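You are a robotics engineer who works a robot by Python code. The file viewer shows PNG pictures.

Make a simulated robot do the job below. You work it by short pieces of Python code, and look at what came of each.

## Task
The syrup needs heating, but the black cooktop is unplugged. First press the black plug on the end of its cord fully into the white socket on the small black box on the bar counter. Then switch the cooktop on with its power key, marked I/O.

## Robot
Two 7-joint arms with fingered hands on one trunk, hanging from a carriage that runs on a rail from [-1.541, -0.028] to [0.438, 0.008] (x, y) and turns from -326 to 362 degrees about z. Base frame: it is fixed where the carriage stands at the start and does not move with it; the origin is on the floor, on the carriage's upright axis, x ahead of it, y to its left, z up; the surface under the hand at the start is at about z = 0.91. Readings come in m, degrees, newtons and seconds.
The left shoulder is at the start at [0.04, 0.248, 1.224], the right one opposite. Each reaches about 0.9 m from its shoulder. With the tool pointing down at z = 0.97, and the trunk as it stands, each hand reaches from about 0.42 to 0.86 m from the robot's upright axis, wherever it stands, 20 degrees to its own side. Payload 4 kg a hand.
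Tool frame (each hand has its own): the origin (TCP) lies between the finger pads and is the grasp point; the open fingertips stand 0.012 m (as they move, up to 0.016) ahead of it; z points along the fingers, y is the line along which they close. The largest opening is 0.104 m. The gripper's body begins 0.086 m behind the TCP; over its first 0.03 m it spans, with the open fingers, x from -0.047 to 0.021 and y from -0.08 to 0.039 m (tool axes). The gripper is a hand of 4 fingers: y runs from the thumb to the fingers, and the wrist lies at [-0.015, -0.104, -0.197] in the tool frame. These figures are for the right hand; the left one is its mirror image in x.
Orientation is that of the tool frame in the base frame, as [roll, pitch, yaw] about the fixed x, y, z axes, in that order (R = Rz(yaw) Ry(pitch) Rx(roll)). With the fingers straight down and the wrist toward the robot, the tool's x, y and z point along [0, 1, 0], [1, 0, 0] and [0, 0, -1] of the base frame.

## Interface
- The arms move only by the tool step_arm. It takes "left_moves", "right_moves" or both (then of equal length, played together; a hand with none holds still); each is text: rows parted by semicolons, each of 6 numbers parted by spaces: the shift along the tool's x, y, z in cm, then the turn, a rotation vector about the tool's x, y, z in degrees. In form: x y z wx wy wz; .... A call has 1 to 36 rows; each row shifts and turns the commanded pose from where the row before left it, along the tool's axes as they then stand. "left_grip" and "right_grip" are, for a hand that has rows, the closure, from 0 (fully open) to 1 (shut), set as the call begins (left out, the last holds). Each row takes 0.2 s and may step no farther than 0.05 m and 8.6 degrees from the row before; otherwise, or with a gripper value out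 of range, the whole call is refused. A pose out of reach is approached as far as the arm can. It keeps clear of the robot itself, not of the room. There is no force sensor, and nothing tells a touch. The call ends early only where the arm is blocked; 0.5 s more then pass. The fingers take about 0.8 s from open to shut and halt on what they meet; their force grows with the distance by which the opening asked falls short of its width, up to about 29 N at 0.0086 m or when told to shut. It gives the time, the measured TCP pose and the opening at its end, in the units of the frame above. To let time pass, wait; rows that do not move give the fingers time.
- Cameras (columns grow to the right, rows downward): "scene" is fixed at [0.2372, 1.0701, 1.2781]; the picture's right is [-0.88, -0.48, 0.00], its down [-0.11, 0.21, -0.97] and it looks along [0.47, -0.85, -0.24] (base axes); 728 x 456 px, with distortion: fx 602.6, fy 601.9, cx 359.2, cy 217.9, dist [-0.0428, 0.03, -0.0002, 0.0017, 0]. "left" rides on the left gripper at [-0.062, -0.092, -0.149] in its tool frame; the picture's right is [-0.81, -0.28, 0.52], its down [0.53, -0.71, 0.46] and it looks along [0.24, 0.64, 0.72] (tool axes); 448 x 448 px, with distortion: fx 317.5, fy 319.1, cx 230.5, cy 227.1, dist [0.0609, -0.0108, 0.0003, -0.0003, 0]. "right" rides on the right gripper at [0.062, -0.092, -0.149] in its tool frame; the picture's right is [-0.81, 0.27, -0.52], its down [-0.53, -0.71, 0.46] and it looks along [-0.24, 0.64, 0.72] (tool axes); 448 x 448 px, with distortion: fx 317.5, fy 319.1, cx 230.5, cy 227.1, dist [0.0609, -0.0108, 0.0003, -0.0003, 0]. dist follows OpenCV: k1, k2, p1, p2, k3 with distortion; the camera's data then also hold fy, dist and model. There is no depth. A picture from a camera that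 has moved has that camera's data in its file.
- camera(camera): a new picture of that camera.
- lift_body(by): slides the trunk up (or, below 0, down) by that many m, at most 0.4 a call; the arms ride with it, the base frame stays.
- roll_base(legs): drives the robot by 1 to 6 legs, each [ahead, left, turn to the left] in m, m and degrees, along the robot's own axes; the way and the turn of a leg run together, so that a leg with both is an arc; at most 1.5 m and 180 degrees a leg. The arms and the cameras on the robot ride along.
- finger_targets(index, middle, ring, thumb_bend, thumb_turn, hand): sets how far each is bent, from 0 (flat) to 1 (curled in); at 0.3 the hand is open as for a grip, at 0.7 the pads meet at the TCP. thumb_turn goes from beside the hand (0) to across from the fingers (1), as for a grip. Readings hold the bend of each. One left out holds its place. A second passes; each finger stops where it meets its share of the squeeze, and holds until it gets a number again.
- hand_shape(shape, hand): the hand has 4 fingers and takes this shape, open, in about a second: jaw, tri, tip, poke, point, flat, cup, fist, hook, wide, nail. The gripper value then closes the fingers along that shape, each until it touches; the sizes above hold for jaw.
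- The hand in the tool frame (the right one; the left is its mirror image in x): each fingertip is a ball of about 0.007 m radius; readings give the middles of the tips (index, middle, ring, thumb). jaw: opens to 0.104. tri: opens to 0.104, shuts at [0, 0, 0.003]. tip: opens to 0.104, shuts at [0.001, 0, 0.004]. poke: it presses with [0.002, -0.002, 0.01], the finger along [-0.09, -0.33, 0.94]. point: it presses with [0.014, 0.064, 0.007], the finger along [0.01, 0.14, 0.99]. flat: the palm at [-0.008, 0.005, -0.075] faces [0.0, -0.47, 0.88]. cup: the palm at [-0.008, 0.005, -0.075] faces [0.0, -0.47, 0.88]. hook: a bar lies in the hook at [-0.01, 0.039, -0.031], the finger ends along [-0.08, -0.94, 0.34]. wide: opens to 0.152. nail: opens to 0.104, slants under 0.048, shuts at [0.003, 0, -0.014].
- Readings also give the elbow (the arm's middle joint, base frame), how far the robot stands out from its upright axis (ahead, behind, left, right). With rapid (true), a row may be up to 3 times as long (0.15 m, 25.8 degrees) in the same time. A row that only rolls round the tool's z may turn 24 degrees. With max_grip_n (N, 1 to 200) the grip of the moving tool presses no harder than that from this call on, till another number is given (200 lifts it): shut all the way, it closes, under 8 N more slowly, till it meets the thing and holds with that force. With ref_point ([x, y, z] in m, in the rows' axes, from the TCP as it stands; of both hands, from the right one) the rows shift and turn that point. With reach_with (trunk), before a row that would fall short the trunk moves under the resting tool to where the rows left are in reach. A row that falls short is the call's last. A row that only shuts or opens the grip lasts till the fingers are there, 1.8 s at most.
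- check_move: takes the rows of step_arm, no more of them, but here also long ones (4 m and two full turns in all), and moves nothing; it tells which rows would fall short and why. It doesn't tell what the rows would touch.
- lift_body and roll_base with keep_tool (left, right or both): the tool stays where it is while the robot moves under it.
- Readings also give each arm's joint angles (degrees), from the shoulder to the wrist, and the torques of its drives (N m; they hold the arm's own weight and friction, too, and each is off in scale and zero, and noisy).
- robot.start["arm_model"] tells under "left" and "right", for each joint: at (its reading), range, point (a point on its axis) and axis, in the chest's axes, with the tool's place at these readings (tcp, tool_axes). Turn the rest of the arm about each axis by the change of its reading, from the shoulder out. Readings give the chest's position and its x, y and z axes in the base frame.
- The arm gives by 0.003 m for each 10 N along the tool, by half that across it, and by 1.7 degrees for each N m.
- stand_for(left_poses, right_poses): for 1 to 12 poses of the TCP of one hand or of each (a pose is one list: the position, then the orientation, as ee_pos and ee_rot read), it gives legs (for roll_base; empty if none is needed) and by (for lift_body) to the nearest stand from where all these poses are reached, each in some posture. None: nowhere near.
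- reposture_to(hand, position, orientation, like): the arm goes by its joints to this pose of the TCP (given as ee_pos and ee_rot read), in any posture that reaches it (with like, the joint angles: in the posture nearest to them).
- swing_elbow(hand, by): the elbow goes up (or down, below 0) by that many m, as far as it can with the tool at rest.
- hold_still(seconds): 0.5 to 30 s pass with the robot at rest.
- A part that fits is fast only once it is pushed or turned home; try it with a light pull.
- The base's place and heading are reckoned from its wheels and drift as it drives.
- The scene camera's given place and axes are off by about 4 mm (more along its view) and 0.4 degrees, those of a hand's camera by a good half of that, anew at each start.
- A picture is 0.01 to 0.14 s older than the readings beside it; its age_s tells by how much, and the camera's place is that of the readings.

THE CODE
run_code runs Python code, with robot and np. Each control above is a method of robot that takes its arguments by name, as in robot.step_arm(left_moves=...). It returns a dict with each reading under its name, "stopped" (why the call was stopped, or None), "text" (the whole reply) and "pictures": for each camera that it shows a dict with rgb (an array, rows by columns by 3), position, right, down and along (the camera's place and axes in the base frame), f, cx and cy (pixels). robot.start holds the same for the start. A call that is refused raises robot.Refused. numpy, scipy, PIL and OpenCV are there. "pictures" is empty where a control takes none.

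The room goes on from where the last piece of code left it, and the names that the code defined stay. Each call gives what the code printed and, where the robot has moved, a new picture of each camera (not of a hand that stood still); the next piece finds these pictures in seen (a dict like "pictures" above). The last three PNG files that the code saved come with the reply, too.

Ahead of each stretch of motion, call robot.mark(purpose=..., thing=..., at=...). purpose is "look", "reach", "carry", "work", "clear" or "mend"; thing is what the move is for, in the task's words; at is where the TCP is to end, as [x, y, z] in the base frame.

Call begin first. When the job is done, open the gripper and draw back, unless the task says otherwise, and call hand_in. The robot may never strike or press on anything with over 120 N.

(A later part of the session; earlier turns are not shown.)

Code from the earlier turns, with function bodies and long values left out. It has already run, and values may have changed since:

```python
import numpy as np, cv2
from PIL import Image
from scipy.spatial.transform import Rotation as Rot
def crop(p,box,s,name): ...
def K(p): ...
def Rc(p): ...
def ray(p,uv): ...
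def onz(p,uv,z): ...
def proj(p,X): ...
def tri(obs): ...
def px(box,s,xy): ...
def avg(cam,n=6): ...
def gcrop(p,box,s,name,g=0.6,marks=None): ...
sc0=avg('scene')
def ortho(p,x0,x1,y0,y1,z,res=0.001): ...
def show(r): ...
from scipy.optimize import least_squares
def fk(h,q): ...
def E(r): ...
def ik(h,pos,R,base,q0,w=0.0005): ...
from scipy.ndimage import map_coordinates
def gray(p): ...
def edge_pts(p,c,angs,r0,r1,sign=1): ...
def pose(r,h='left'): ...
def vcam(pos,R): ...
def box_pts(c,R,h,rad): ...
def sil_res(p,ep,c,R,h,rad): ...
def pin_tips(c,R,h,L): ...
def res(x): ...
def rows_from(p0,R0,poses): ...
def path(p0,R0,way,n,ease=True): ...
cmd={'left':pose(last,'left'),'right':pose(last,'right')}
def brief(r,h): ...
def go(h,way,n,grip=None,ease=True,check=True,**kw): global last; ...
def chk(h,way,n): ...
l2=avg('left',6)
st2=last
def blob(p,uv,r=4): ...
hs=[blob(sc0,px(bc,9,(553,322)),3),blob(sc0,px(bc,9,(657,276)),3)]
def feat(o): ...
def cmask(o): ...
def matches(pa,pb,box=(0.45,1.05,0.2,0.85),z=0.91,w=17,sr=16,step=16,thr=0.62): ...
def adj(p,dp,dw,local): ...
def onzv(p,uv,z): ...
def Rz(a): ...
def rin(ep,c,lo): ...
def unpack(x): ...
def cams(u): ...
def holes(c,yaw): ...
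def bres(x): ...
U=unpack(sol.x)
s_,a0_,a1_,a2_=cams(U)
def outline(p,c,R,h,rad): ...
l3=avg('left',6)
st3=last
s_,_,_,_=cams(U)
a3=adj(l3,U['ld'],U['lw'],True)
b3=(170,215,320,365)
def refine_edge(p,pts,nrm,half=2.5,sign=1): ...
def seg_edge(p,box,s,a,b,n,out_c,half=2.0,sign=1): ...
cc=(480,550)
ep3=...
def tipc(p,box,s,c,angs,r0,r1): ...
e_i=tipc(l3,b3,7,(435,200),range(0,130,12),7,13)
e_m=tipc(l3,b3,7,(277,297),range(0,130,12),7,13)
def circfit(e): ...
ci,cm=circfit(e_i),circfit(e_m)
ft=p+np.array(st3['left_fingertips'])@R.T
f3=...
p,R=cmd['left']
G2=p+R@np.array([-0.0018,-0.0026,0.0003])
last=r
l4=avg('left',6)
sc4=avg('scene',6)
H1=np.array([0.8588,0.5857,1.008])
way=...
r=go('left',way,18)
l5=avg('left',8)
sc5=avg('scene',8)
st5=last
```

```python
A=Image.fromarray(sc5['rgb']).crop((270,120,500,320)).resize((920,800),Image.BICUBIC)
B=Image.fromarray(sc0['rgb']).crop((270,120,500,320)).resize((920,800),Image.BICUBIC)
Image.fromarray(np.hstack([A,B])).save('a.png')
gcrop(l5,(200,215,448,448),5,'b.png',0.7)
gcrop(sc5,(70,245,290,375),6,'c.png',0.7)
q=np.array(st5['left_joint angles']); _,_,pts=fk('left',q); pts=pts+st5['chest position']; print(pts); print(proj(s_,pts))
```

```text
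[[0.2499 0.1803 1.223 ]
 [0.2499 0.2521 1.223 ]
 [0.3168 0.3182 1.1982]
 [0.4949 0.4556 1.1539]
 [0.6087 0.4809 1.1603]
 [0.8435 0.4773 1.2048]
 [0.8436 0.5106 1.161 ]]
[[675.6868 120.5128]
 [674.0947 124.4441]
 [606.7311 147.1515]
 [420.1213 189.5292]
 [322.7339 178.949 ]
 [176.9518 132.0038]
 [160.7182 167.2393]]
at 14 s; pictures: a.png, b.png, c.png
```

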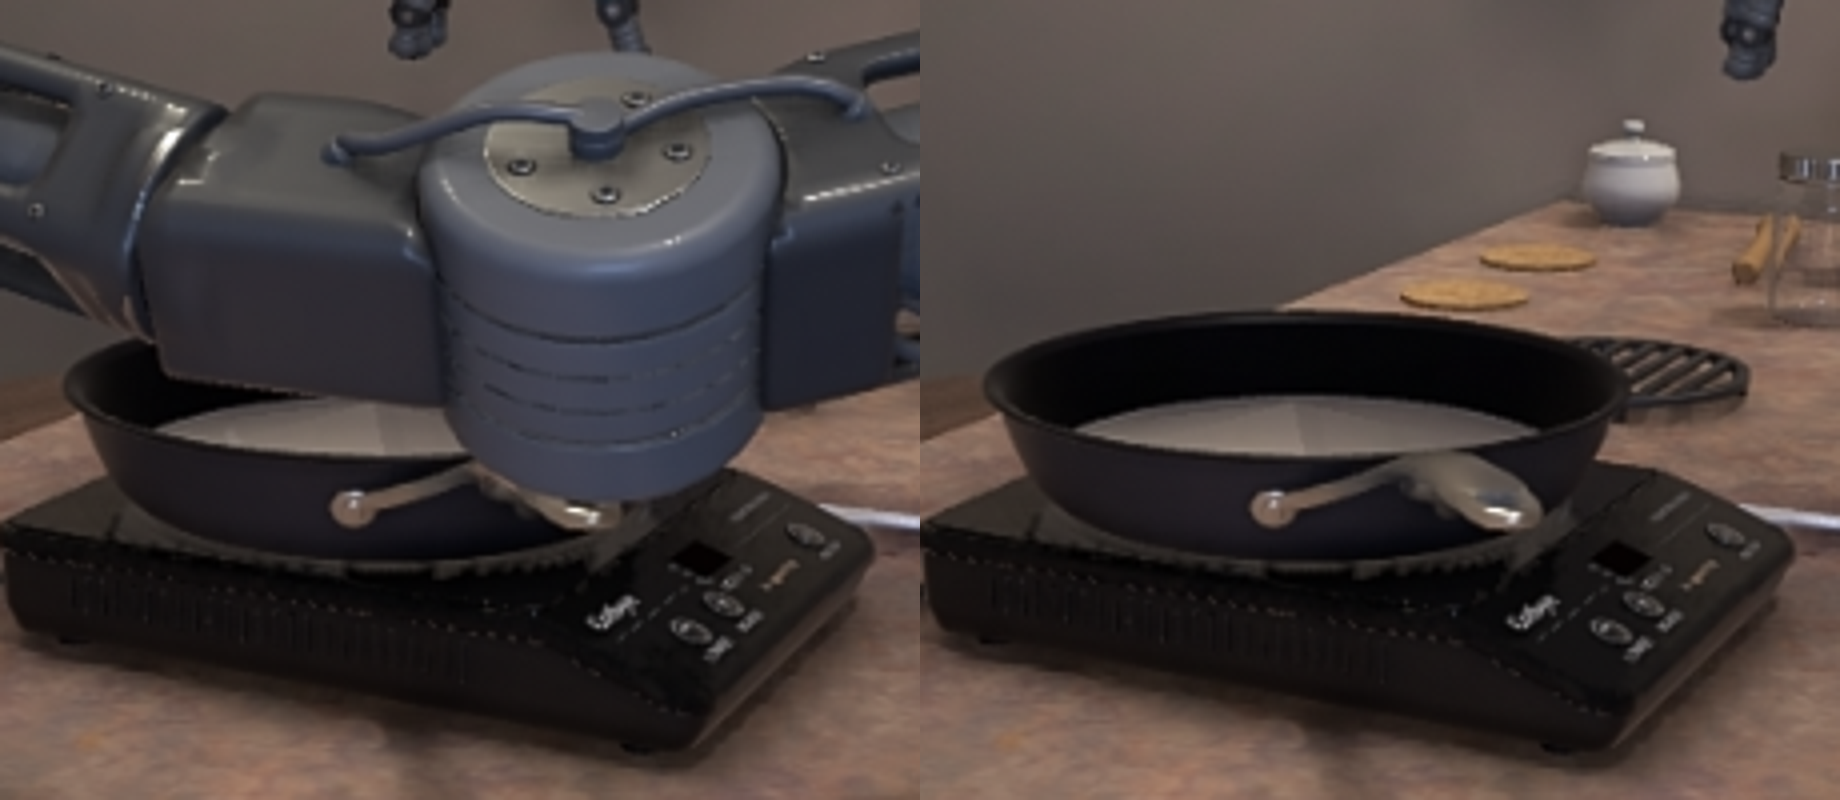

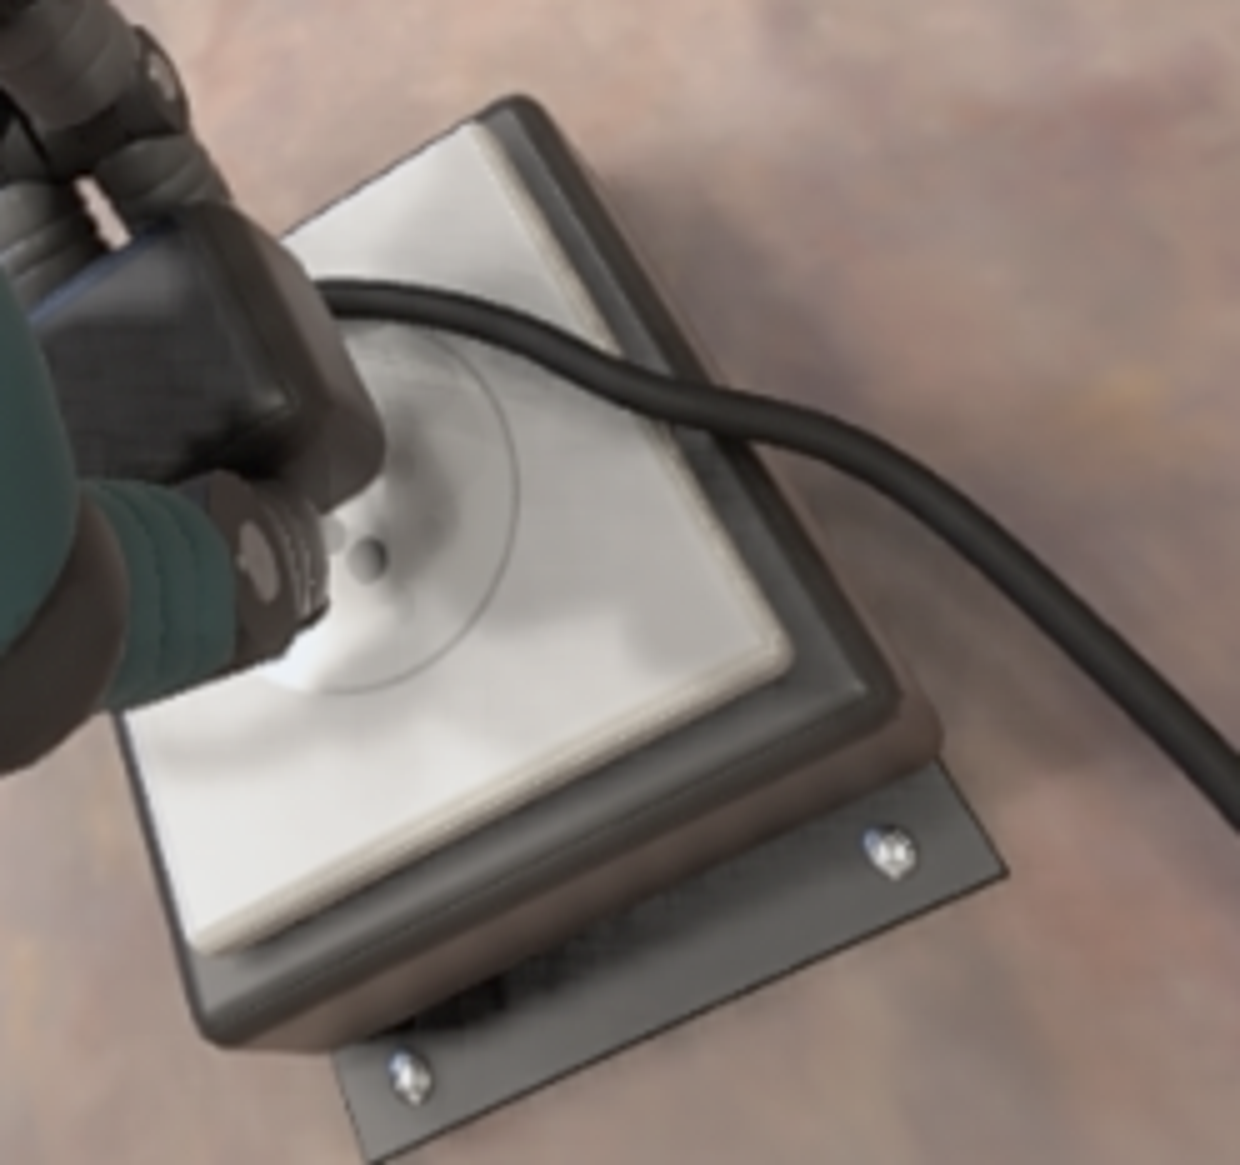

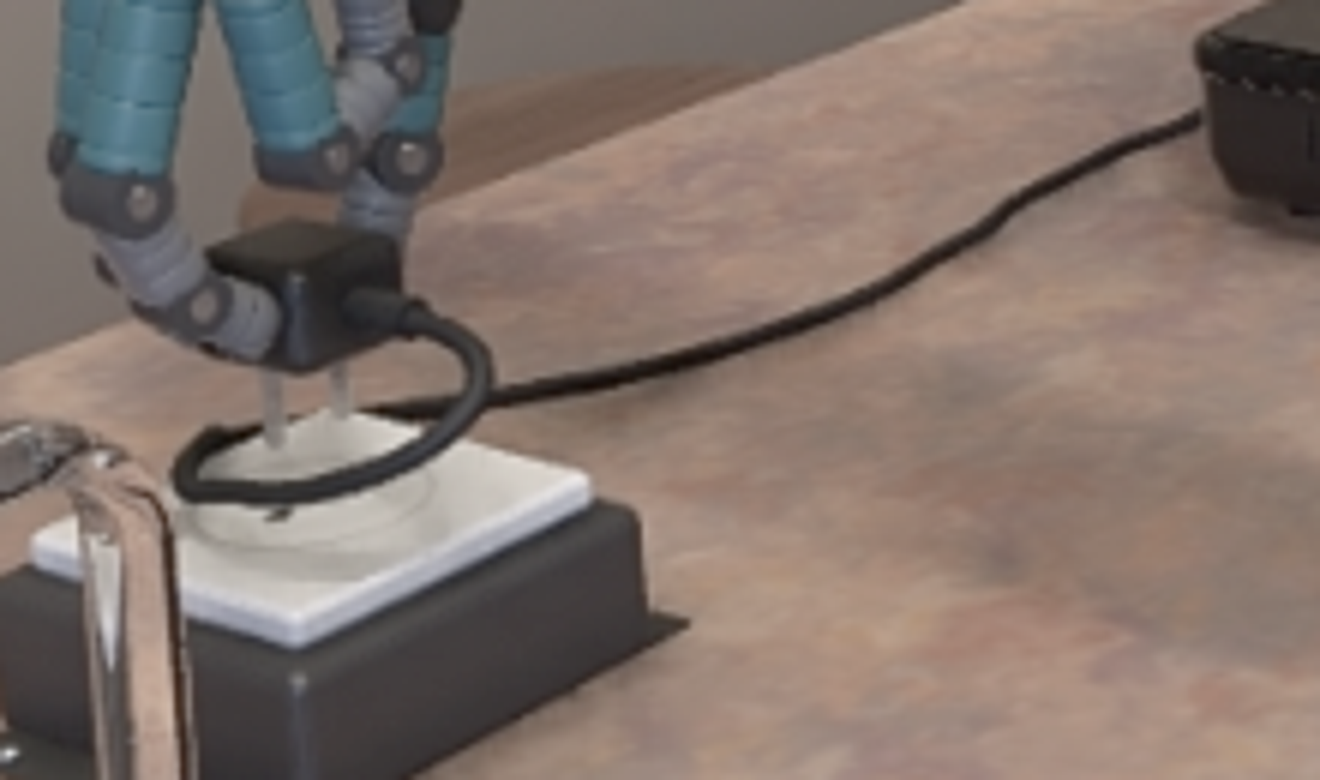

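```python
a5=adj(l5,U['ld'],U['lw'],True); s5=adj(sc5,U['sd'],U['sw'],True)
bs=(70,255,200,375); bh=(200,215,448,448)
cs=[(620,385),(680,410),(722,465),(712,515),(660,570),(590,610),(520,632),(440,648),(360,648),(300,645),(275,620),(290,590),(325,567),(380,555),(440,545),(560,528),(700,512),(800,497)]
ch=[(325,297),(400,303),(470,318),(540,345),(610,378),(670,400),(740,413),(820,436),(900,480),(1000,565),(1100,665),(1200,765)]
cs=np.array([px(bs,9,c) for c in cs]); ch=np.array([px(bh,5,c) for c in ch])
C=U['sock']
def dense(c,n=20): 
    t=np.arange(len(c)); tt=np.linspace(0,len(c)-1,len(c)*n); return np.c_[np.interp(tt,t,c[:,0]),np.interp(tt,t,c[:,1])]
dcs=dense(cs[9:])
for uv in ch:
    o,d=ray(a5,uv); zs=np.arange(0.93,0.99,0.0002); X=o+d*((zs-o[2])/d[2])[:,None]; pr=proj(s5,X)
    D=np.linalg.norm(pr[:,None]-dcs[None],axis=2).min(1); i=D.argmin(); print('hand pt',((X[i]-C)*1000).round(1),D[i].round(2),' on plate:',((onz(a5,uv,C[2]+0.003)-C)*1000).round(1))
for uv in cs[:13]:
    print([((onz(s5,uv,C[2]+dz)-C)*1000).round().tolist() for dz in (0.003,0.01,0.02,0.03,0.04)])
print('hole in hand cam',px((160,205,340,385),6,(683,732)),proj(a5,holes(C,U['syaw'])))
```

```text
hand pt [10.3 21.4  9. ] 0.08  on plate: [ 8.7 25.1  3. ]
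hand pt [20.3 13.1 11.8] 0.08  on plate: [18.4 18.1  3. ]
hand pt [26.3 10.8  3. ] 0.07  on plate: [26.3 10.8  3. ]
hand pt [32.2  5.  -2.2] 0.08  on plate: [33.   2.5  3. ]
hand pt [39.1 -6.4  4. ] 0.05  on plate: [38.9 -6.   3. ]
hand pt [ 43.9 -11.4   1.4] 0.03  on plate: [ 44.1 -12.1   3. ]
hand pt [ 50.2 -15.7  -1.6] 0.04  on plate: [ 50.5 -17.5   3. ]
hand pt [ 56.7 -21.2  -5. ] 0.13  on plate: [ 56.9 -24.1   3. ]
hand pt [ 61.6 -28.8  -7.8] 0.08  on plate: [ 61.6 -32.2   3. ]
hand pt [ 65.5 -40.5 -11.4] 0.07  on plate: [ 65.3 -44.1   3. ]
hand pt [ 68.3 -52.6 -15. ] 0.1  on plate: [ 67.7 -56.    3. ]
hand pt [ 70.8 -63.8 -18.4] 0.09  on plate: [ 69.9 -66.7   3. ]
[[62.0, -83.0, 3.0], [47.0, -71.0, 10.0], [26.0, -53.0, 20.0], [4.0, -35.0, 30.0], [-17.0, -17.0, 40.0]]
[[44.0, -80.0, 3.0], [30.0, -68.0, 10.0], [9.0, -50.0, 20.0], [-11.0, -32.0, 30.0], [-32.0, -15.0, 40.0]]
[[20.0, -67.0, 3.0], [6.0, -55.0, 10.0], [-14.0, -37.0, 20.0], [-34.0, -20.0, 30.0], [-54.0, -3.0, 40.0]]
[[6.0, -51.0, 3.0], [-8.0, -40.0, 10.0], [-27.0, -23.0, 20.0], [-47.0, -6.0, 30.0], [-66.0, 11.0, 40.0]]
[[-4.0, -32.0, 3.0], [-18.0, -21.0, 10.0], [-37.0, -5.0, 20.0], [-56.0, 12.0, 30.0], [-75.0, 28.0, 40.0]]
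[[-7.0, -17.0, 3.0], [-20.0, -6.0, 10.0], [-39.0, 10.0, 20.0], [-58.0, 26.0, 30.0], [-77.0, 42.0, 40.0]]
[[-4.0, -6.0, 3.0], [-18.0, 5.0, 10.0], [-37.0, 20.0, 20.0], [-56.0, 36.0, 30.0], [-75.0, 51.0, 40.0]]
[[1.0, 4.0, 3.0], [-12.0, 14.0, 10.0], [-31.0, 30.0, 20.0], [-51.0, 45.0, 30.0], [-70.0, 60.0, 40.0]]
[[12.0, 10.0, 3.0], [-2.0, 20.0, 10.0], [-22.0, 35.0, 20.0], [-41.0, 50.0, 30.0], [-61.0, 65.0, 40.0]]
[[20.0, 13.0, 3.0], [6.0, 24.0, 10.0], [-14.0, 38.0, 20.0], [-34.0, 53.0, 30.0], [-54.0, 68.0, 40.0]]
[[31.0, 9.0, 3.0], [17.0, 19.0, 10.0], [-3.0, 34.0, 20.0], [-24.0, 49.0, 30.0], [-44.0, 64.0, 40.0]]
[[38.0, 0.0, 3.0], [24.0, 11.0, 10.0], [4.0, 26.0, 20.0], [-17.0, 42.0, 30.0], [-38.0, 57.0, 40.0]]
[[41.0, -8.0, 3.0], [27.0, 3.0, 10.0], [6.0, 18.0, 20.0], [-15.0, 34.0, 30.0], [-35.0, 49.0, 40.0]]
hole in hand cam (273.4166666666667, 326.5833333333333) [[263.6192 299.8376]
 [273.852  324.5467]]
at 14 s; pictures: none, as the robot has not moved
```

```python
def ring_pts(p,cam,C,R0,angs,half=2.0):
    g=gray(p); out=[]
    for a in np.radians(angs):
        rs=np.arange(R0-half*1e-3,R0+half*1e-3,0.00004); X=C+rs[:,None]*np.array([np.cos(a),np.sin(a),0]); uv=proj(cam,X)
        v=map_coordinates(g,[uv[:,1],uv[:,0]],order=3); v=v-np.linspace(v[:5].mean(),v[-5:].mean(),len(v)); v=np.convolve(v,np.ones(7)/7,'same')
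        out.append(uv[np.argmin(v[5:-5])+5])
    return np.array(out)
rp2=ring_pts(l2,a2_,C,0.0235,range(0,360,10),2.5)
X=onzv(a2_,rp2,C[2])[:,:2]; cf=least_squares(lambda x:(np.linalg.norm(X-x[:2],axis=1)-x[2])*1000,[C[0],C[1],0.024],loss='soft_l1',f_scale=.2); print('circle l2',(cf.x[:2]-C[:2])*1000,cf.x[2],np.std(cf.fun))
Rring=cf.x[2]
bb2=(300,35,448,183)
for a,b in [((450,168),(1150,98)),((120,712),(415,190))]:
    e=seg_edge(l2,bb2,8,a,b,15,(630,430),2,-1); X=onzv(a2_,e,C[2]-0.001)[:,:2]; d=np.linalg.svd(X-X.mean(0))[2][0]; print('edge dir',np.degrees(np.arctan2(d[1],d[0]))%90,(X.mean(0)-C[:2])*1000)
for a,b in [((300,232),(460,130)),((135,745),(190,925))]:
    e=seg_edge(l5,bh,5,a,b,15,(400,550),2,-1); X=onzv(a5,e,C[2]-0.001)[:,:2]; d=np.linalg.svd(X-X.mean(0))[2][0]; print('edge dir l5',np.degrees(np.arctan2(d[1],d[0]))%90,(X.mean(0)-C[:2])*1000)
b5=(160,205,340,385)
rp5=ring_pts(l5,a5,C+[-0.0007,-0.001,0],Rring,range(-125,36,7),2.5)
X=onzv(a5,rp5,C[2])[:,:2]; cf=least_squares(lambda x:(np.linalg.norm(X-x[:2],axis=1)-x[2])*1000,[C[0],C[1],0.024],loss='soft_l1',f_scale=.2); print('circle l5',(cf.x[:2]-C[:2])*1000,cf.x[2],np.std(cf.fun))
cc=(480,500)
ep5=np.r_[seg_edge(l5,b5,6,(530,312),(590,362),5,cc),seg_edge(l5,b5,6,(655,470),(695,570),6,cc),seg_edge(l5,b5,6,(640,670),(685,640),4,cc),seg_edge(l5,b5,6,(703,595),(700,620),2,cc),seg_edge(l5,b5,6,(378,357),(392,349),2,cc,1.5)]
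cc=(460,350)
es5=np.r_[seg_edge(sc5,bs,9,(330,278),(420,243),6,cc,1.2),seg_edge(sc5,bs,9,(455,238),(495,245),3,cc,1.2),seg_edge(sc5,bs,9,(530,445),(570,427),4,cc,1.2),seg_edge(sc5,bs,9,(465,470),(485,463),2,cc,1.2),seg_edge(sc5,bs,9,(604,300),(606,335),3,cc,1.2),seg_edge(sc5,bs,9,(425,467),(445,471),2,cc,1.2)]
gcrop(l5,b5,6,'a.png',0.7,np.r_[rp5,ep5]); gcrop(sc5,(95,275,155,340),16,'b.png',0.9,np.r_[es5,hs])
```

```text
circle l2 [0.0433 0.0072] 0.024665549267085432 0.079288685711873
edge dir 0.8784185816258372 [40.7258  1.354 ]
edge dir 1.0540104886229849 [-1.2265 41.1183]
edge dir l5 0.7783494909297018 [22.373  40.3332]
edge dir l5 1.0151585163897607 [-41.7791 -28.5078]
circle l5 [-1.2183 -0.762 ] 0.024940525332490398 0.505071094997788
at 14 s; pictures: a.png, b.png
```

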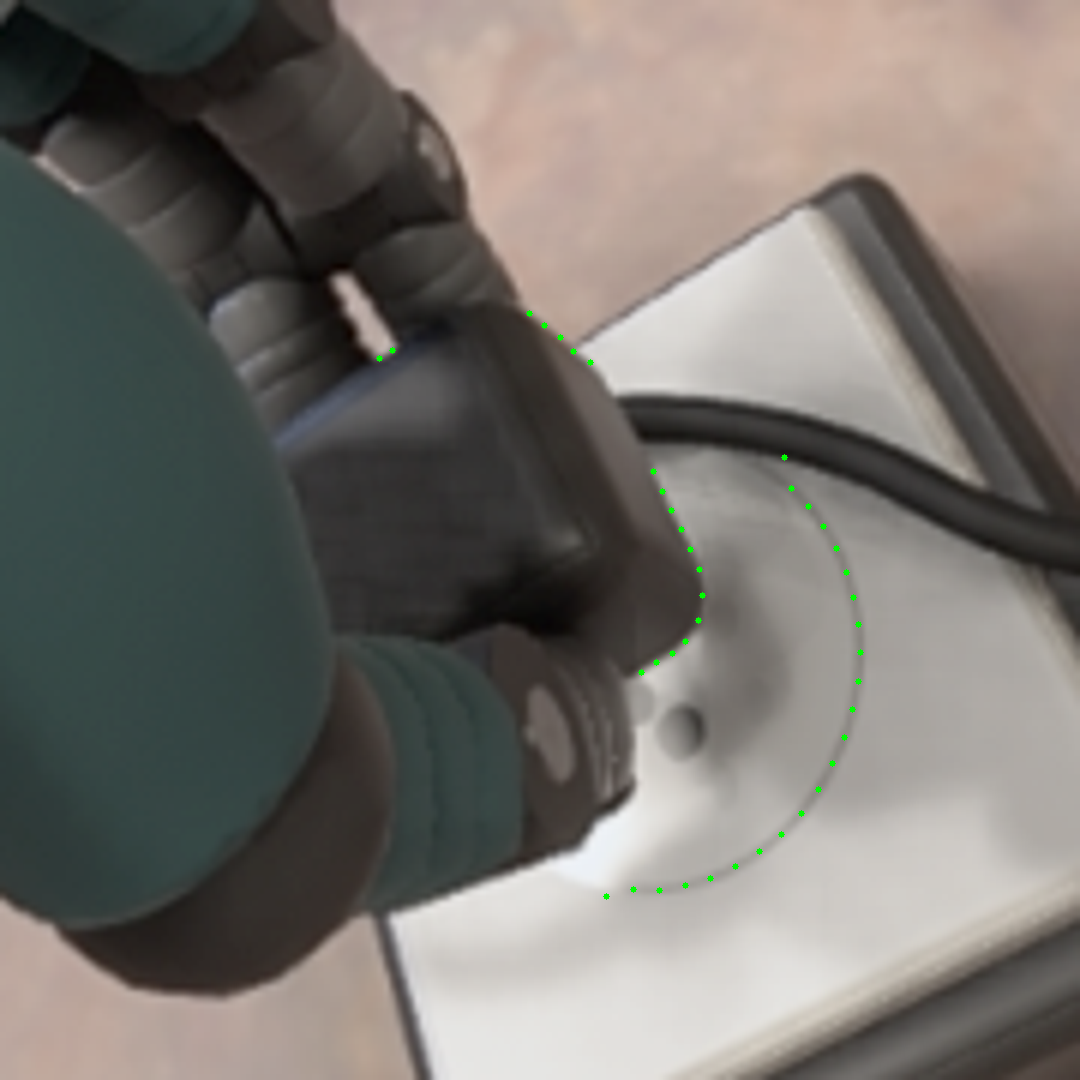

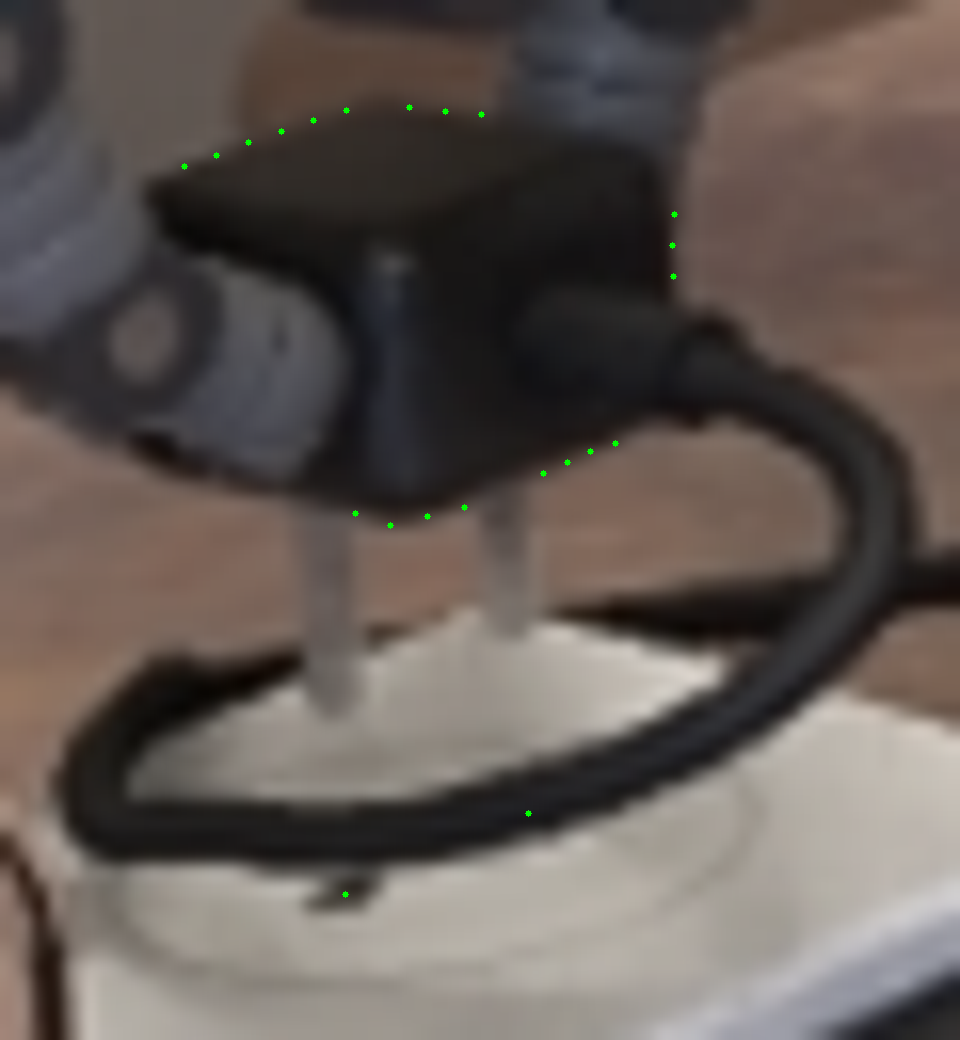

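```python
SY=0.95
HC=holes(C,SY)
def fitcam(cam,ringpts,hole=None,edges=()):
    def res(x):
        c=adj(cam,x[:3],x[3:],False); X=onzv(c,ringpts,C[2])[:,:2]
        r=[(np.linalg.norm(X-C[:2],axis=1)-Rring)*1000/0.1, x[:3]/1.5, x[3:]/0.1]
        if hole is not None: r.append((proj(c,HC[1])[0]-hole)/0.4)
        for e,ax,val in edges:
            X=(onzv(c,e,C[2]-0.001)-C)@Rz(SY); r.append((X[:,ax]*1000-val)/0.4)
        return np.concatenate(r)
    s=least_squares(res,np.zeros(6),loss='soft_l1'); print('cam corr',s.x.round(2),'rms',np.median(abs(s.fun)).round(2)); return adj(cam,s.x[:3],s.x[3:],False)
e1=seg_edge(l5,bh,5,(300,232),(460,130),8,(400,550),2,-1); e2=seg_edge(l5,bh,5,(135,745),(190,925),8,(400,550),2,-1)
c5=fitcam(a5,rp5[1:-1],np.array(px(b5,6,(683,732))),[(e1,1,40.9),(e2,0,-40.9)])
gcrop(l5,(250,305,290,345),24,'a.png',1.3,proj(c5,HC))
bz=(95,275,155,340)
def pin_center(p,u0,v,w=3.5):
    a=p['rgb'].astype(float); ch=(a[...,2]-a[...,0]); us=np.arange(u0-w,u0+w,0.1); val=map_coordinates(ch,[np.full(len(us),v),us],order=3); val=val-np.linspace(val[0],val[-1],len(val)); val=np.clip(val,0,None)**2
    return (us*val).sum()/val.sum()
pinobs=[]
for i,(u0,vs) in enumerate([(115.0,(308,309,310,311,312)),(126.3,(307,308,309,310,311))]):
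    for v in vs: pinobs.append((i,pin_center(sc5,u0,v),v))
print(np.round(pinobs,2))
tips5=np.array([px(bz,16,(335,718)),px(bz,16,(511,640))])
def fitplug(s,c,es,eh,pinobs,tips_s,tip_h,x0,prior=None):
    def res(x):
        pc=C+x[:3]*1e-3; R=E(x[3:6]); r=[]
        if len(es): r.append(sil_res(s,es,pc,R,U['ph']-0.0002,U['rad'])/0.4)
        r.append(sil_res(c,eh,pc,R,U['ph']-0.0002,U['rad'])/0.4)
        t=pin_tips(pc,R,U['ph'],U['L']); top=pin_tips(pc,R,U['ph'],0); a,b=proj(s,t),proj(s,top)
        r.append([(a[i,0]+(b[i,0]-a[i,0])*(v-a[i,1])/(b[i,1]-a[i,1])-u)/0.3 for i,u,v in pinobs])
        if tips_s is not None: r.append((a-tips_s).ravel()/0.4)
        if tip_h is not None: r.append((proj(c,pin_tips(pc,R,U['ph'],U['L']-0.002))[1]-tip_h)/0.7)
        if prior is not None: r.append((x-prior[0])/prior[1])
        return np.concatenate(r)
    f=least_squares(res,x0,loss='soft_l1'); pc=C+f.x[:3]*1e-3; R=E(f.x[3:6])
    print('plug',f.x.round(2),'sd',np.sqrt(np.diag(np.linalg.inv(f.jac.T@f.jac))).round(2)); print('res',f.fun.round(1))
    print('tips - holes mm',((pin_tips(pc,R,U['ph'],U['L'])-HC)*1000).round(2).tolist(),'pin axis',(R@[0,0,1]).round(3))
    return pc,R
pc5,R5=fitplug(s5,c5,es5,ep5,pinobs,tips5,np.array(px(b5,6,(641,703))),[0,0,47,0,0,91])
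gcrop(l5,b5,6,'b.png',0.7,np.r_[outline(c5,pc5,R5,U['ph'],U['rad']),proj(c5,pin_tips(pc5,R5,U['ph'],U['L']-0.002))])
gcrop(sc5,bz,16,'c.png',0.9,np.r_[outline(s5,pc5,R5,U['ph'],U['rad']),proj(s5,pin_tips(pc5,R5,U['ph'],U['L']))])
```

```text
cam corr [ 0.78  1.09 -0.53  0.04 -0.04  0.03] rms 0.29
[[  0.   114.78 308.  ]
 [  0.   114.93 309.  ]
 [  0.   114.95 310.  ]
 [  0.   114.98 311.  ]
 [  0.   115.07 312.  ]
 [  1.   126.13 307.  ]
 [  1.   126.09 308.  ]
 [  1.   126.15 309.  ]
 [  1.   126.22 310.  ]
 [  1.   126.23 311.  ]]
plug [ 1.78 -2.85 46.32  0.2  -1.52 93.32] sd [0.08 0.12 0.12 0.57 0.56 0.51]
res [ 0.1  0.   0.2  0.1 -0.  -0.3 -0.8 -0.3  0.2  0.1 -0.  -0.3  0.1 -0.5
  0.3  0.7 -0.  -0.2 -0.3  0.4  0.1  0.1  0.4 -0.3  0.4  0.6  0.1  0.
  0.1 -0.2 -0.5  0.5  0.5  0.7  0.2 -0.6 -0.1  2.   1.7 -0.7 -0.9 -0.6
 -0.5 -0.5 -0.2  0.2  0.3  0.3  0.6  0.2 -0.5  0.5 -0.2 -0.6  0.1]
tips - holes mm [[1.22, -2.03, 14.72], [2.01, -1.99, 14.22]] pin axis [ 0.005 -0.026  1.   ]
at 14 s; pictures: a.png, b.png, c.png
```

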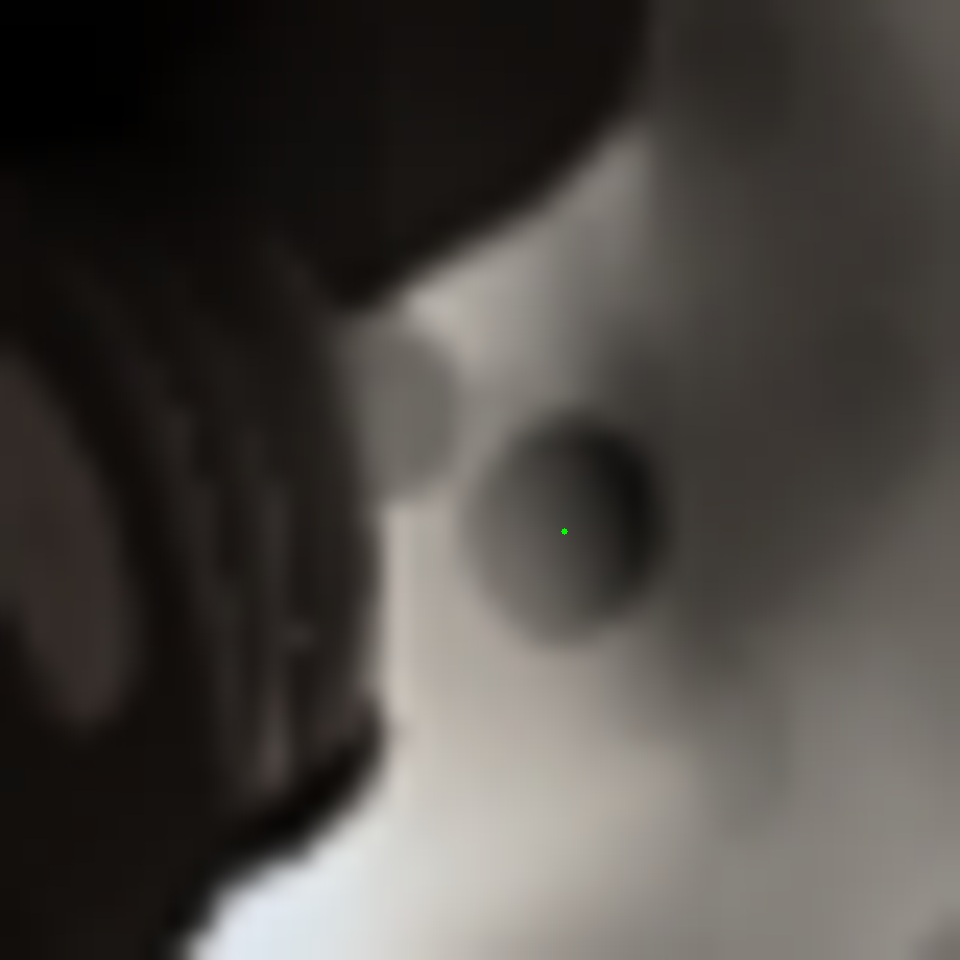

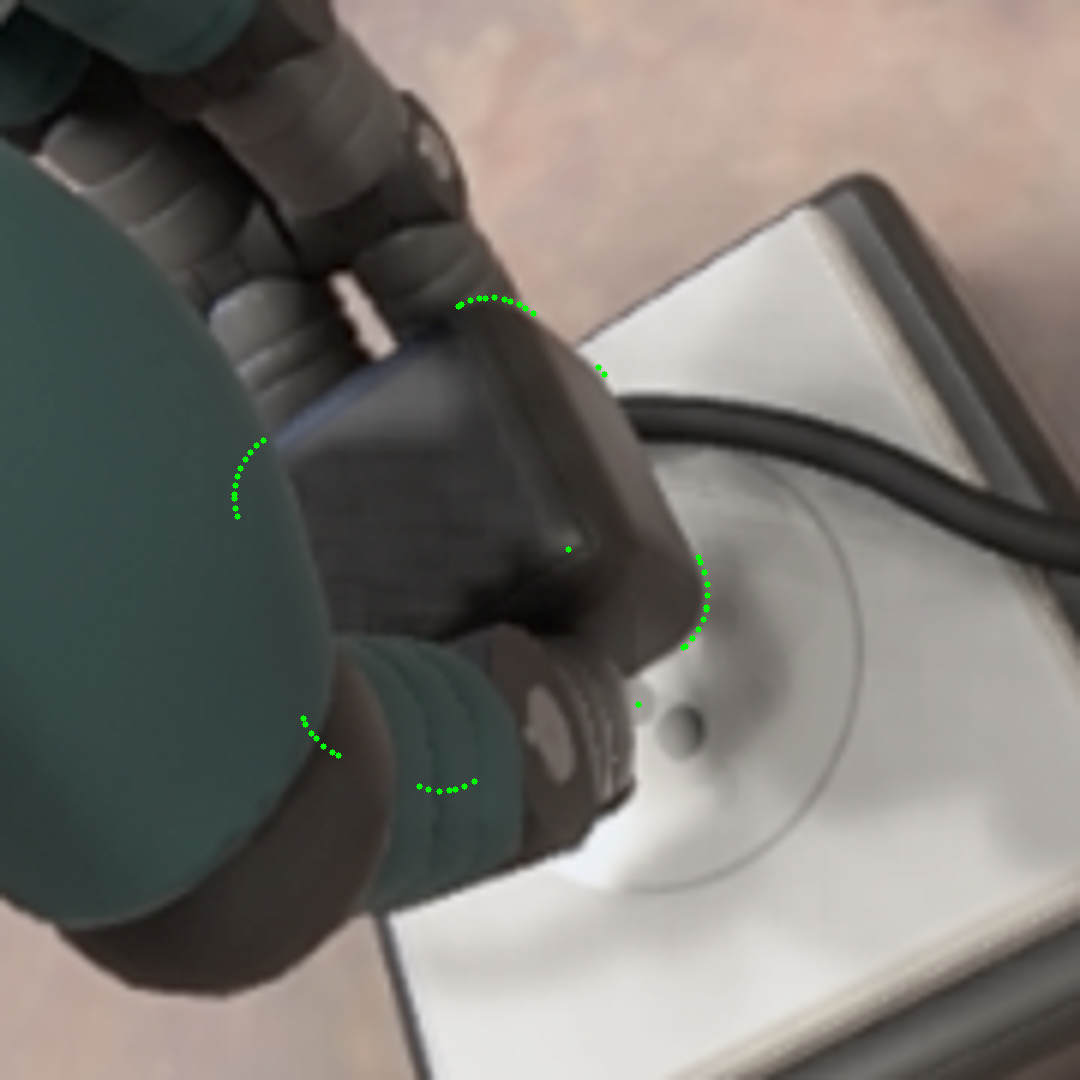

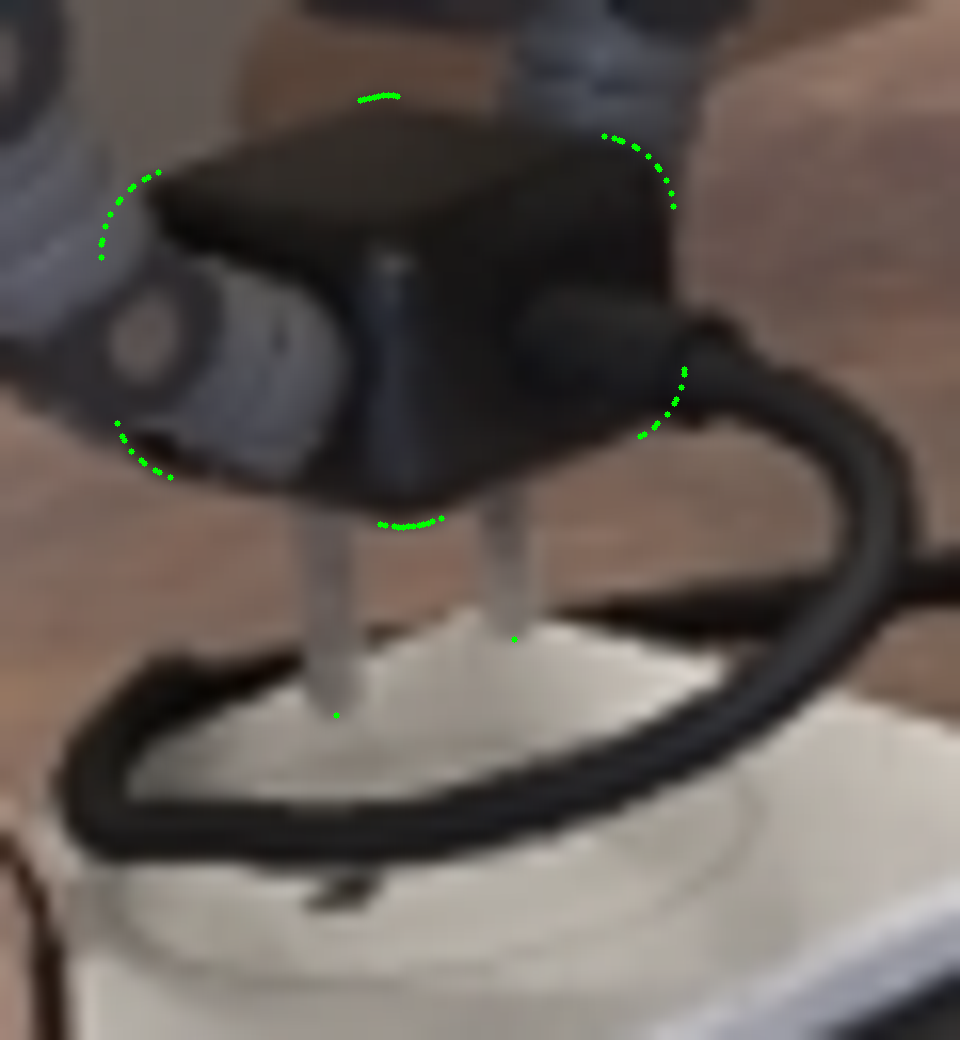

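```python
def corr(pc,Rp,tcp,dz_tip,ftilt=1.0):
    # rigid correction (base frame) that sets the plug upright, in line, with its tips dz_tip over the holes
    D=Rot.from_matrix(Rz(90+SY)@Rp.T).as_rotvec(); D[:2]*=ftilt; D=Rot.from_rotvec(D).as_matrix()
    tip=pin_tips(pc,Rp,U['ph'],U['L']).mean(0); new=C+[0,0,dz_tip]+D@(tcp-tip)
    return new-tcp,D
p5,Rt5=pose(st5)
dp,D=corr(pc5,R5,pc5+[0,0,0.0045],0.0035); print(dp*1000,np.degrees(Rot.from_matrix(D).as_rotvec()))
robot.mark(purpose="carry",thing="black plug",at=(p5+dp).tolist())
r=robot.swing_elbow(hand="left",by=0.05); last=r; brief(r,'left')
cmd['left']=(p5,Rt5)
r=go('left',[(p5+dp,D@Rt5)],4)
l6=avg('left',8); sc6=avg('scene',8); st6=last
gcrop(l6,b5,6,'a.png',0.7)
gcrop(sc6,(70,255,200,375),9,'b.png',0.7)
```

```text
[ -1.7942   2.9641 -10.958 ] [-1.5087 -0.2597 -2.371 ]
t 15.7 stopped None [0.8591, 0.5829, 1.0083] [179.6, 0.2, -179.9] open 0.0255 bend [0.59, 0.6, 1.0, 0.58, 1.0]
  tips [[-0.0084, 0.0209, 0.0039], [0.0088, 0.0212, 0.0029], [0.0256, -0.0043, -0.0647], [-0.0014, -0.0225, 0.0031]]
  q [82.7, 47.3, -79.4, 51.8, 45.5, -92.9, 92.6] tau [18.88, 1.53, 6.85, 0.88, -0.69, -0.05, 0.03] elbow [0.4883, 0.4686, 1.203] chest [0.2122, 0.0036, 1.2273]
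t 16.8 stopped None [0.8567, 0.5856, 0.9987] [-178.9, 0.6, 178.0] open 0.0255 bend [0.6, 0.6, 1.0, 0.58, 1.0]
  tips [[-0.0084, 0.0209, 0.0039], [0.0088, 0.0212, 0.0029], [0.0256, -0.0043, -0.0647], [-0.0014, -0.0225, 0.0031]]
  q [81.3, 49.0, -78.5, 53.1, 46.6, -90.8, 91.2] tau [18.96, 1.82, 6.97, 1.47, -0.64, 0.07, 0.11] elbow [0.4842, 0.4756, 1.1964] chest [0.212, 0.0036, 1.2273]
  err mm [-0.3058 -0.2641  1.158 ] deg [ 0.0987 -0.1131  0.3631]
at 17 s; pictures: scene, left, a.png, b.png
```

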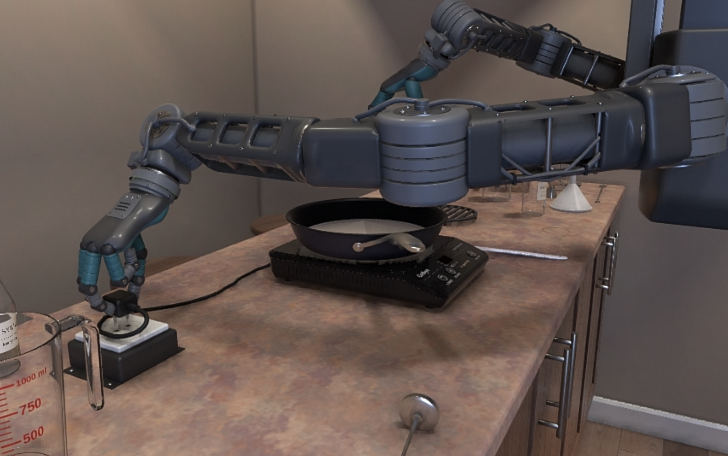

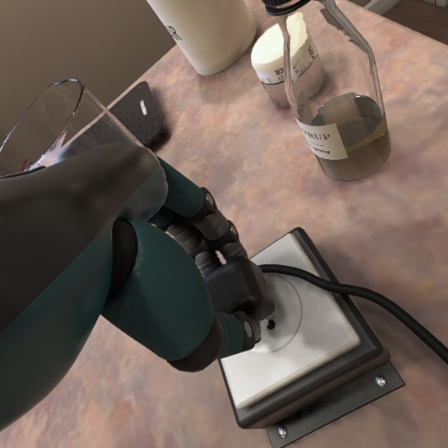

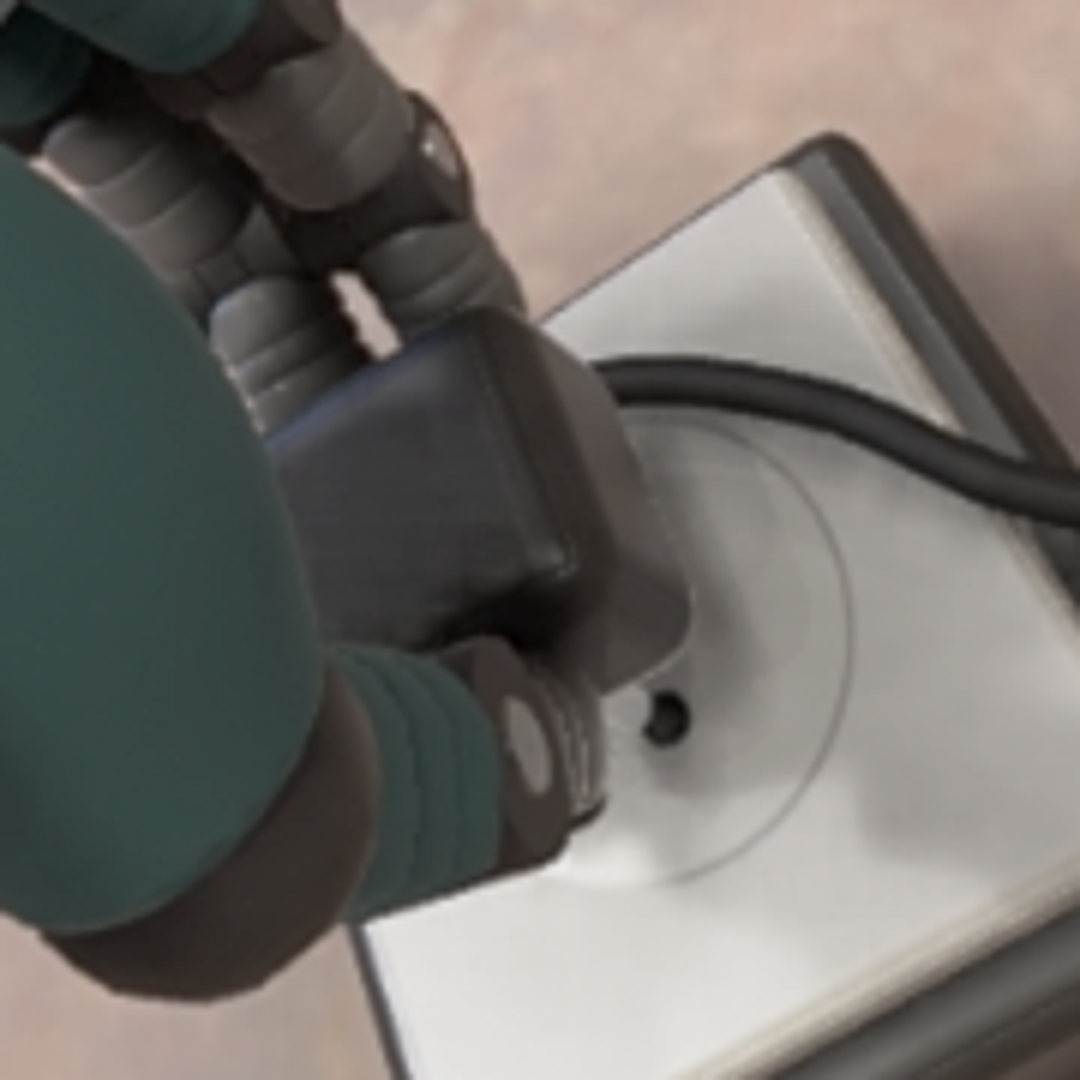

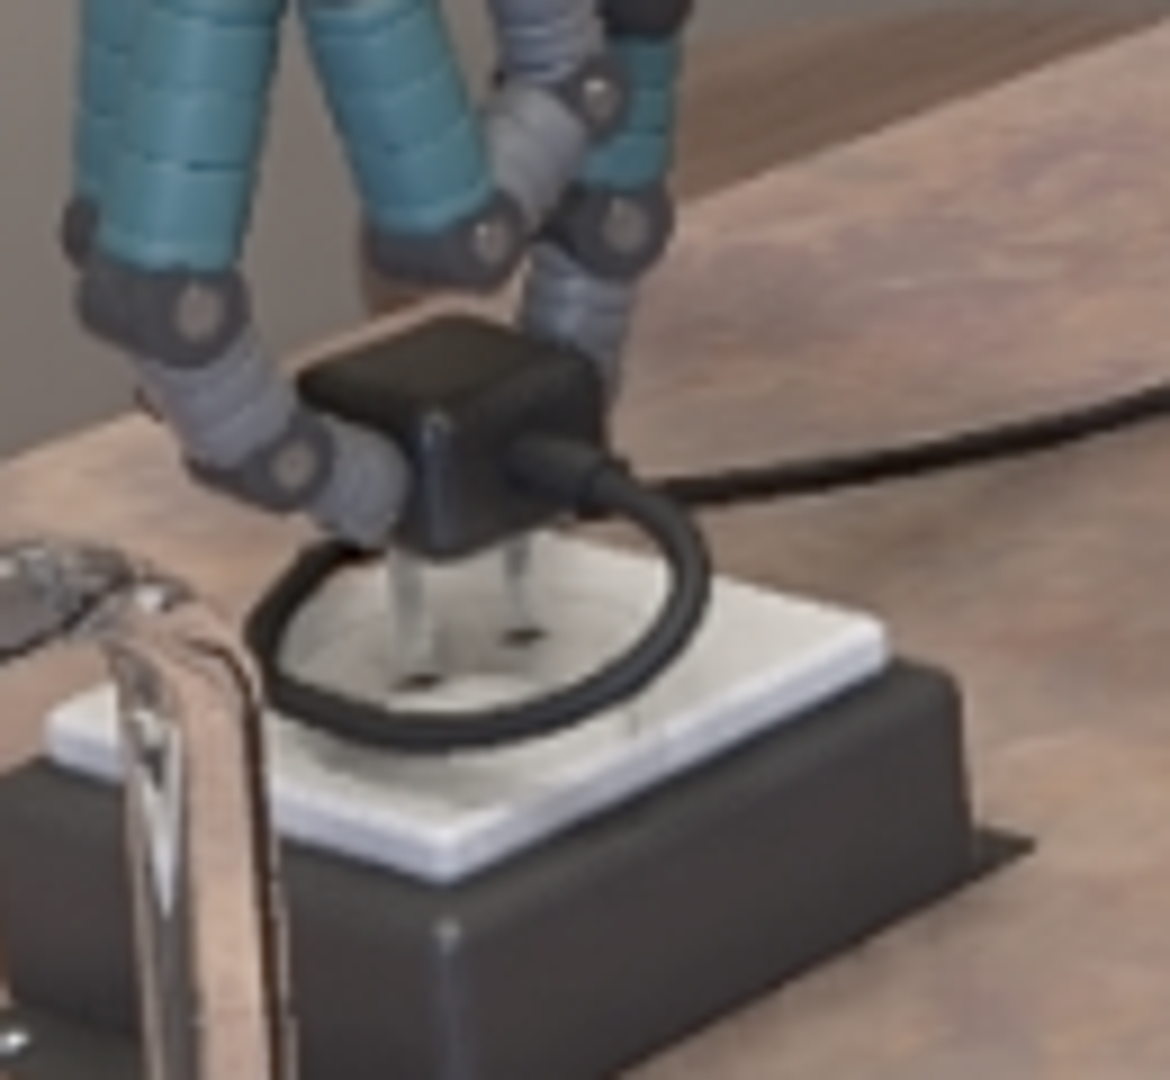

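```python
a6=adj(l6,U['ld'],U['lw'],True); s6=adj(sc6,U['sd'],U['sw'],True)
h6=np.array(px(b5,6,(665,717)))
off=onz(a6,h6,C[2])-HC[1]; print('off',off*1000)
rp6=ring_pts(l6,a6,C+off,Rring,range(-105,50,7),1.5)
c6=fitcam(a6,rp6,h6)
cc=(480,500)
ep6=np.r_[seg_edge(l6,b5,6,(545,330),(585,362),4,cc),seg_edge(l6,b5,6,(630,440),(685,580),7,cc,1.2),seg_edge(l6,b5,6,(612,692),(665,658),5,cc,1.2),seg_edge(l6,b5,6,(692,600),(688,630),2,cc,1.2),seg_edge(l6,b5,6,(378,358),(394,349),2,cc,1.5)]
cc=(450,430)
es6=np.r_[seg_edge(sc6,bs,9,(320,366),(435,316),7,cc,1.2),seg_edge(sc6,bs,9,(470,312),(505,324),3,cc,1.2),seg_edge(sc6,bs,9,(535,527),(550,521),2,cc,1.2),seg_edge(sc6,bs,9,(455,558),(490,545),3,cc,1.2),seg_edge(sc6,bs,9,(606,410),(608,440),3,cc,1.2),seg_edge(sc6,bs,9,(425,558),(440,562),2,cc,1.2)]
pc6,R6=fitplug(s6,c6,es6,ep6,[],None,None,[0,0,36,0,0,91])
bz2=(100,300,145,345)
gcrop(l6,b5,6,'a.png',0.7,np.r_[rp6,ep6,proj(c6,pin_tips(pc6,R6,U['ph'],U['L']-0.002))])
gcrop(sc6,bz2,22,'b.png',1.2,np.r_[proj(s6,pin_tips(pc6,R6,U['ph'],U['L'])),proj(s6,pin_tips(pc6,R6,U['ph'],0.008))])
gcrop(l6,(250,305,290,345),24,'c.png',1.3,np.r_[proj(c6,HC),proj(c6,pin_tips(pc6,R6,U['ph'],U['L']-0.002))])
for uv in [(620,380),(700,381),(780,392),(860,415),(940,455),(1020,485)]:
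    print([((onz(c6,px(b5,6,uv),C[2]+dz)-C)*1000).round(1).tolist() for dz in (0.003,0.007)])
```

```text
off [-1.0469 -1.3317  0.    ]
cam corr [ 1.    1.68 -0.39 -0.01 -0.01 -0.01] rms 0.35
plug [-1.49  0.83 35.35 -1.99  0.79 86.71] sd [0.09 0.13 0.14 0.99 1.34 0.62]
res [-0.3  0.1 -0.1 -0.2 -0.2 -0.1  0.3 -0.2  0.1  0.3  0.3  1.7 -0.1  0.1
  0.   1.6  0.6  1.  -0.5  0.1  0.6  0.6  0.3 -0.1 -0.3  0.4 -0.1 -0.1
 -0.4  0.2 -0.3  0.5  0.8 -0.  -0.3 -0.5  0.1  1.   1.2  1. ]
tips - holes mm [[0.29, 0.32, 3.38], [-1.12, 0.35, 3.64]] pin axis [-0.034  0.016  0.999]
[[12.3, 25.8, 3.0], [13.3, 23.4, 7.0]]
[[20.5, 20.2, 3.0], [21.3, 17.9, 7.0]]
[[27.8, 13.9, 3.0], [28.4, 11.7, 7.0]]
[[34.1, 6.7, 3.0], [34.6, 4.7, 7.0]]
[[39.1, -1.6, 3.0], [39.4, -3.4, 7.0]]
[[44.3, -8.5, 3.0], [44.5, -10.2, 7.0]]
at 17 s; pictures: a.png, b.png, c.png
```

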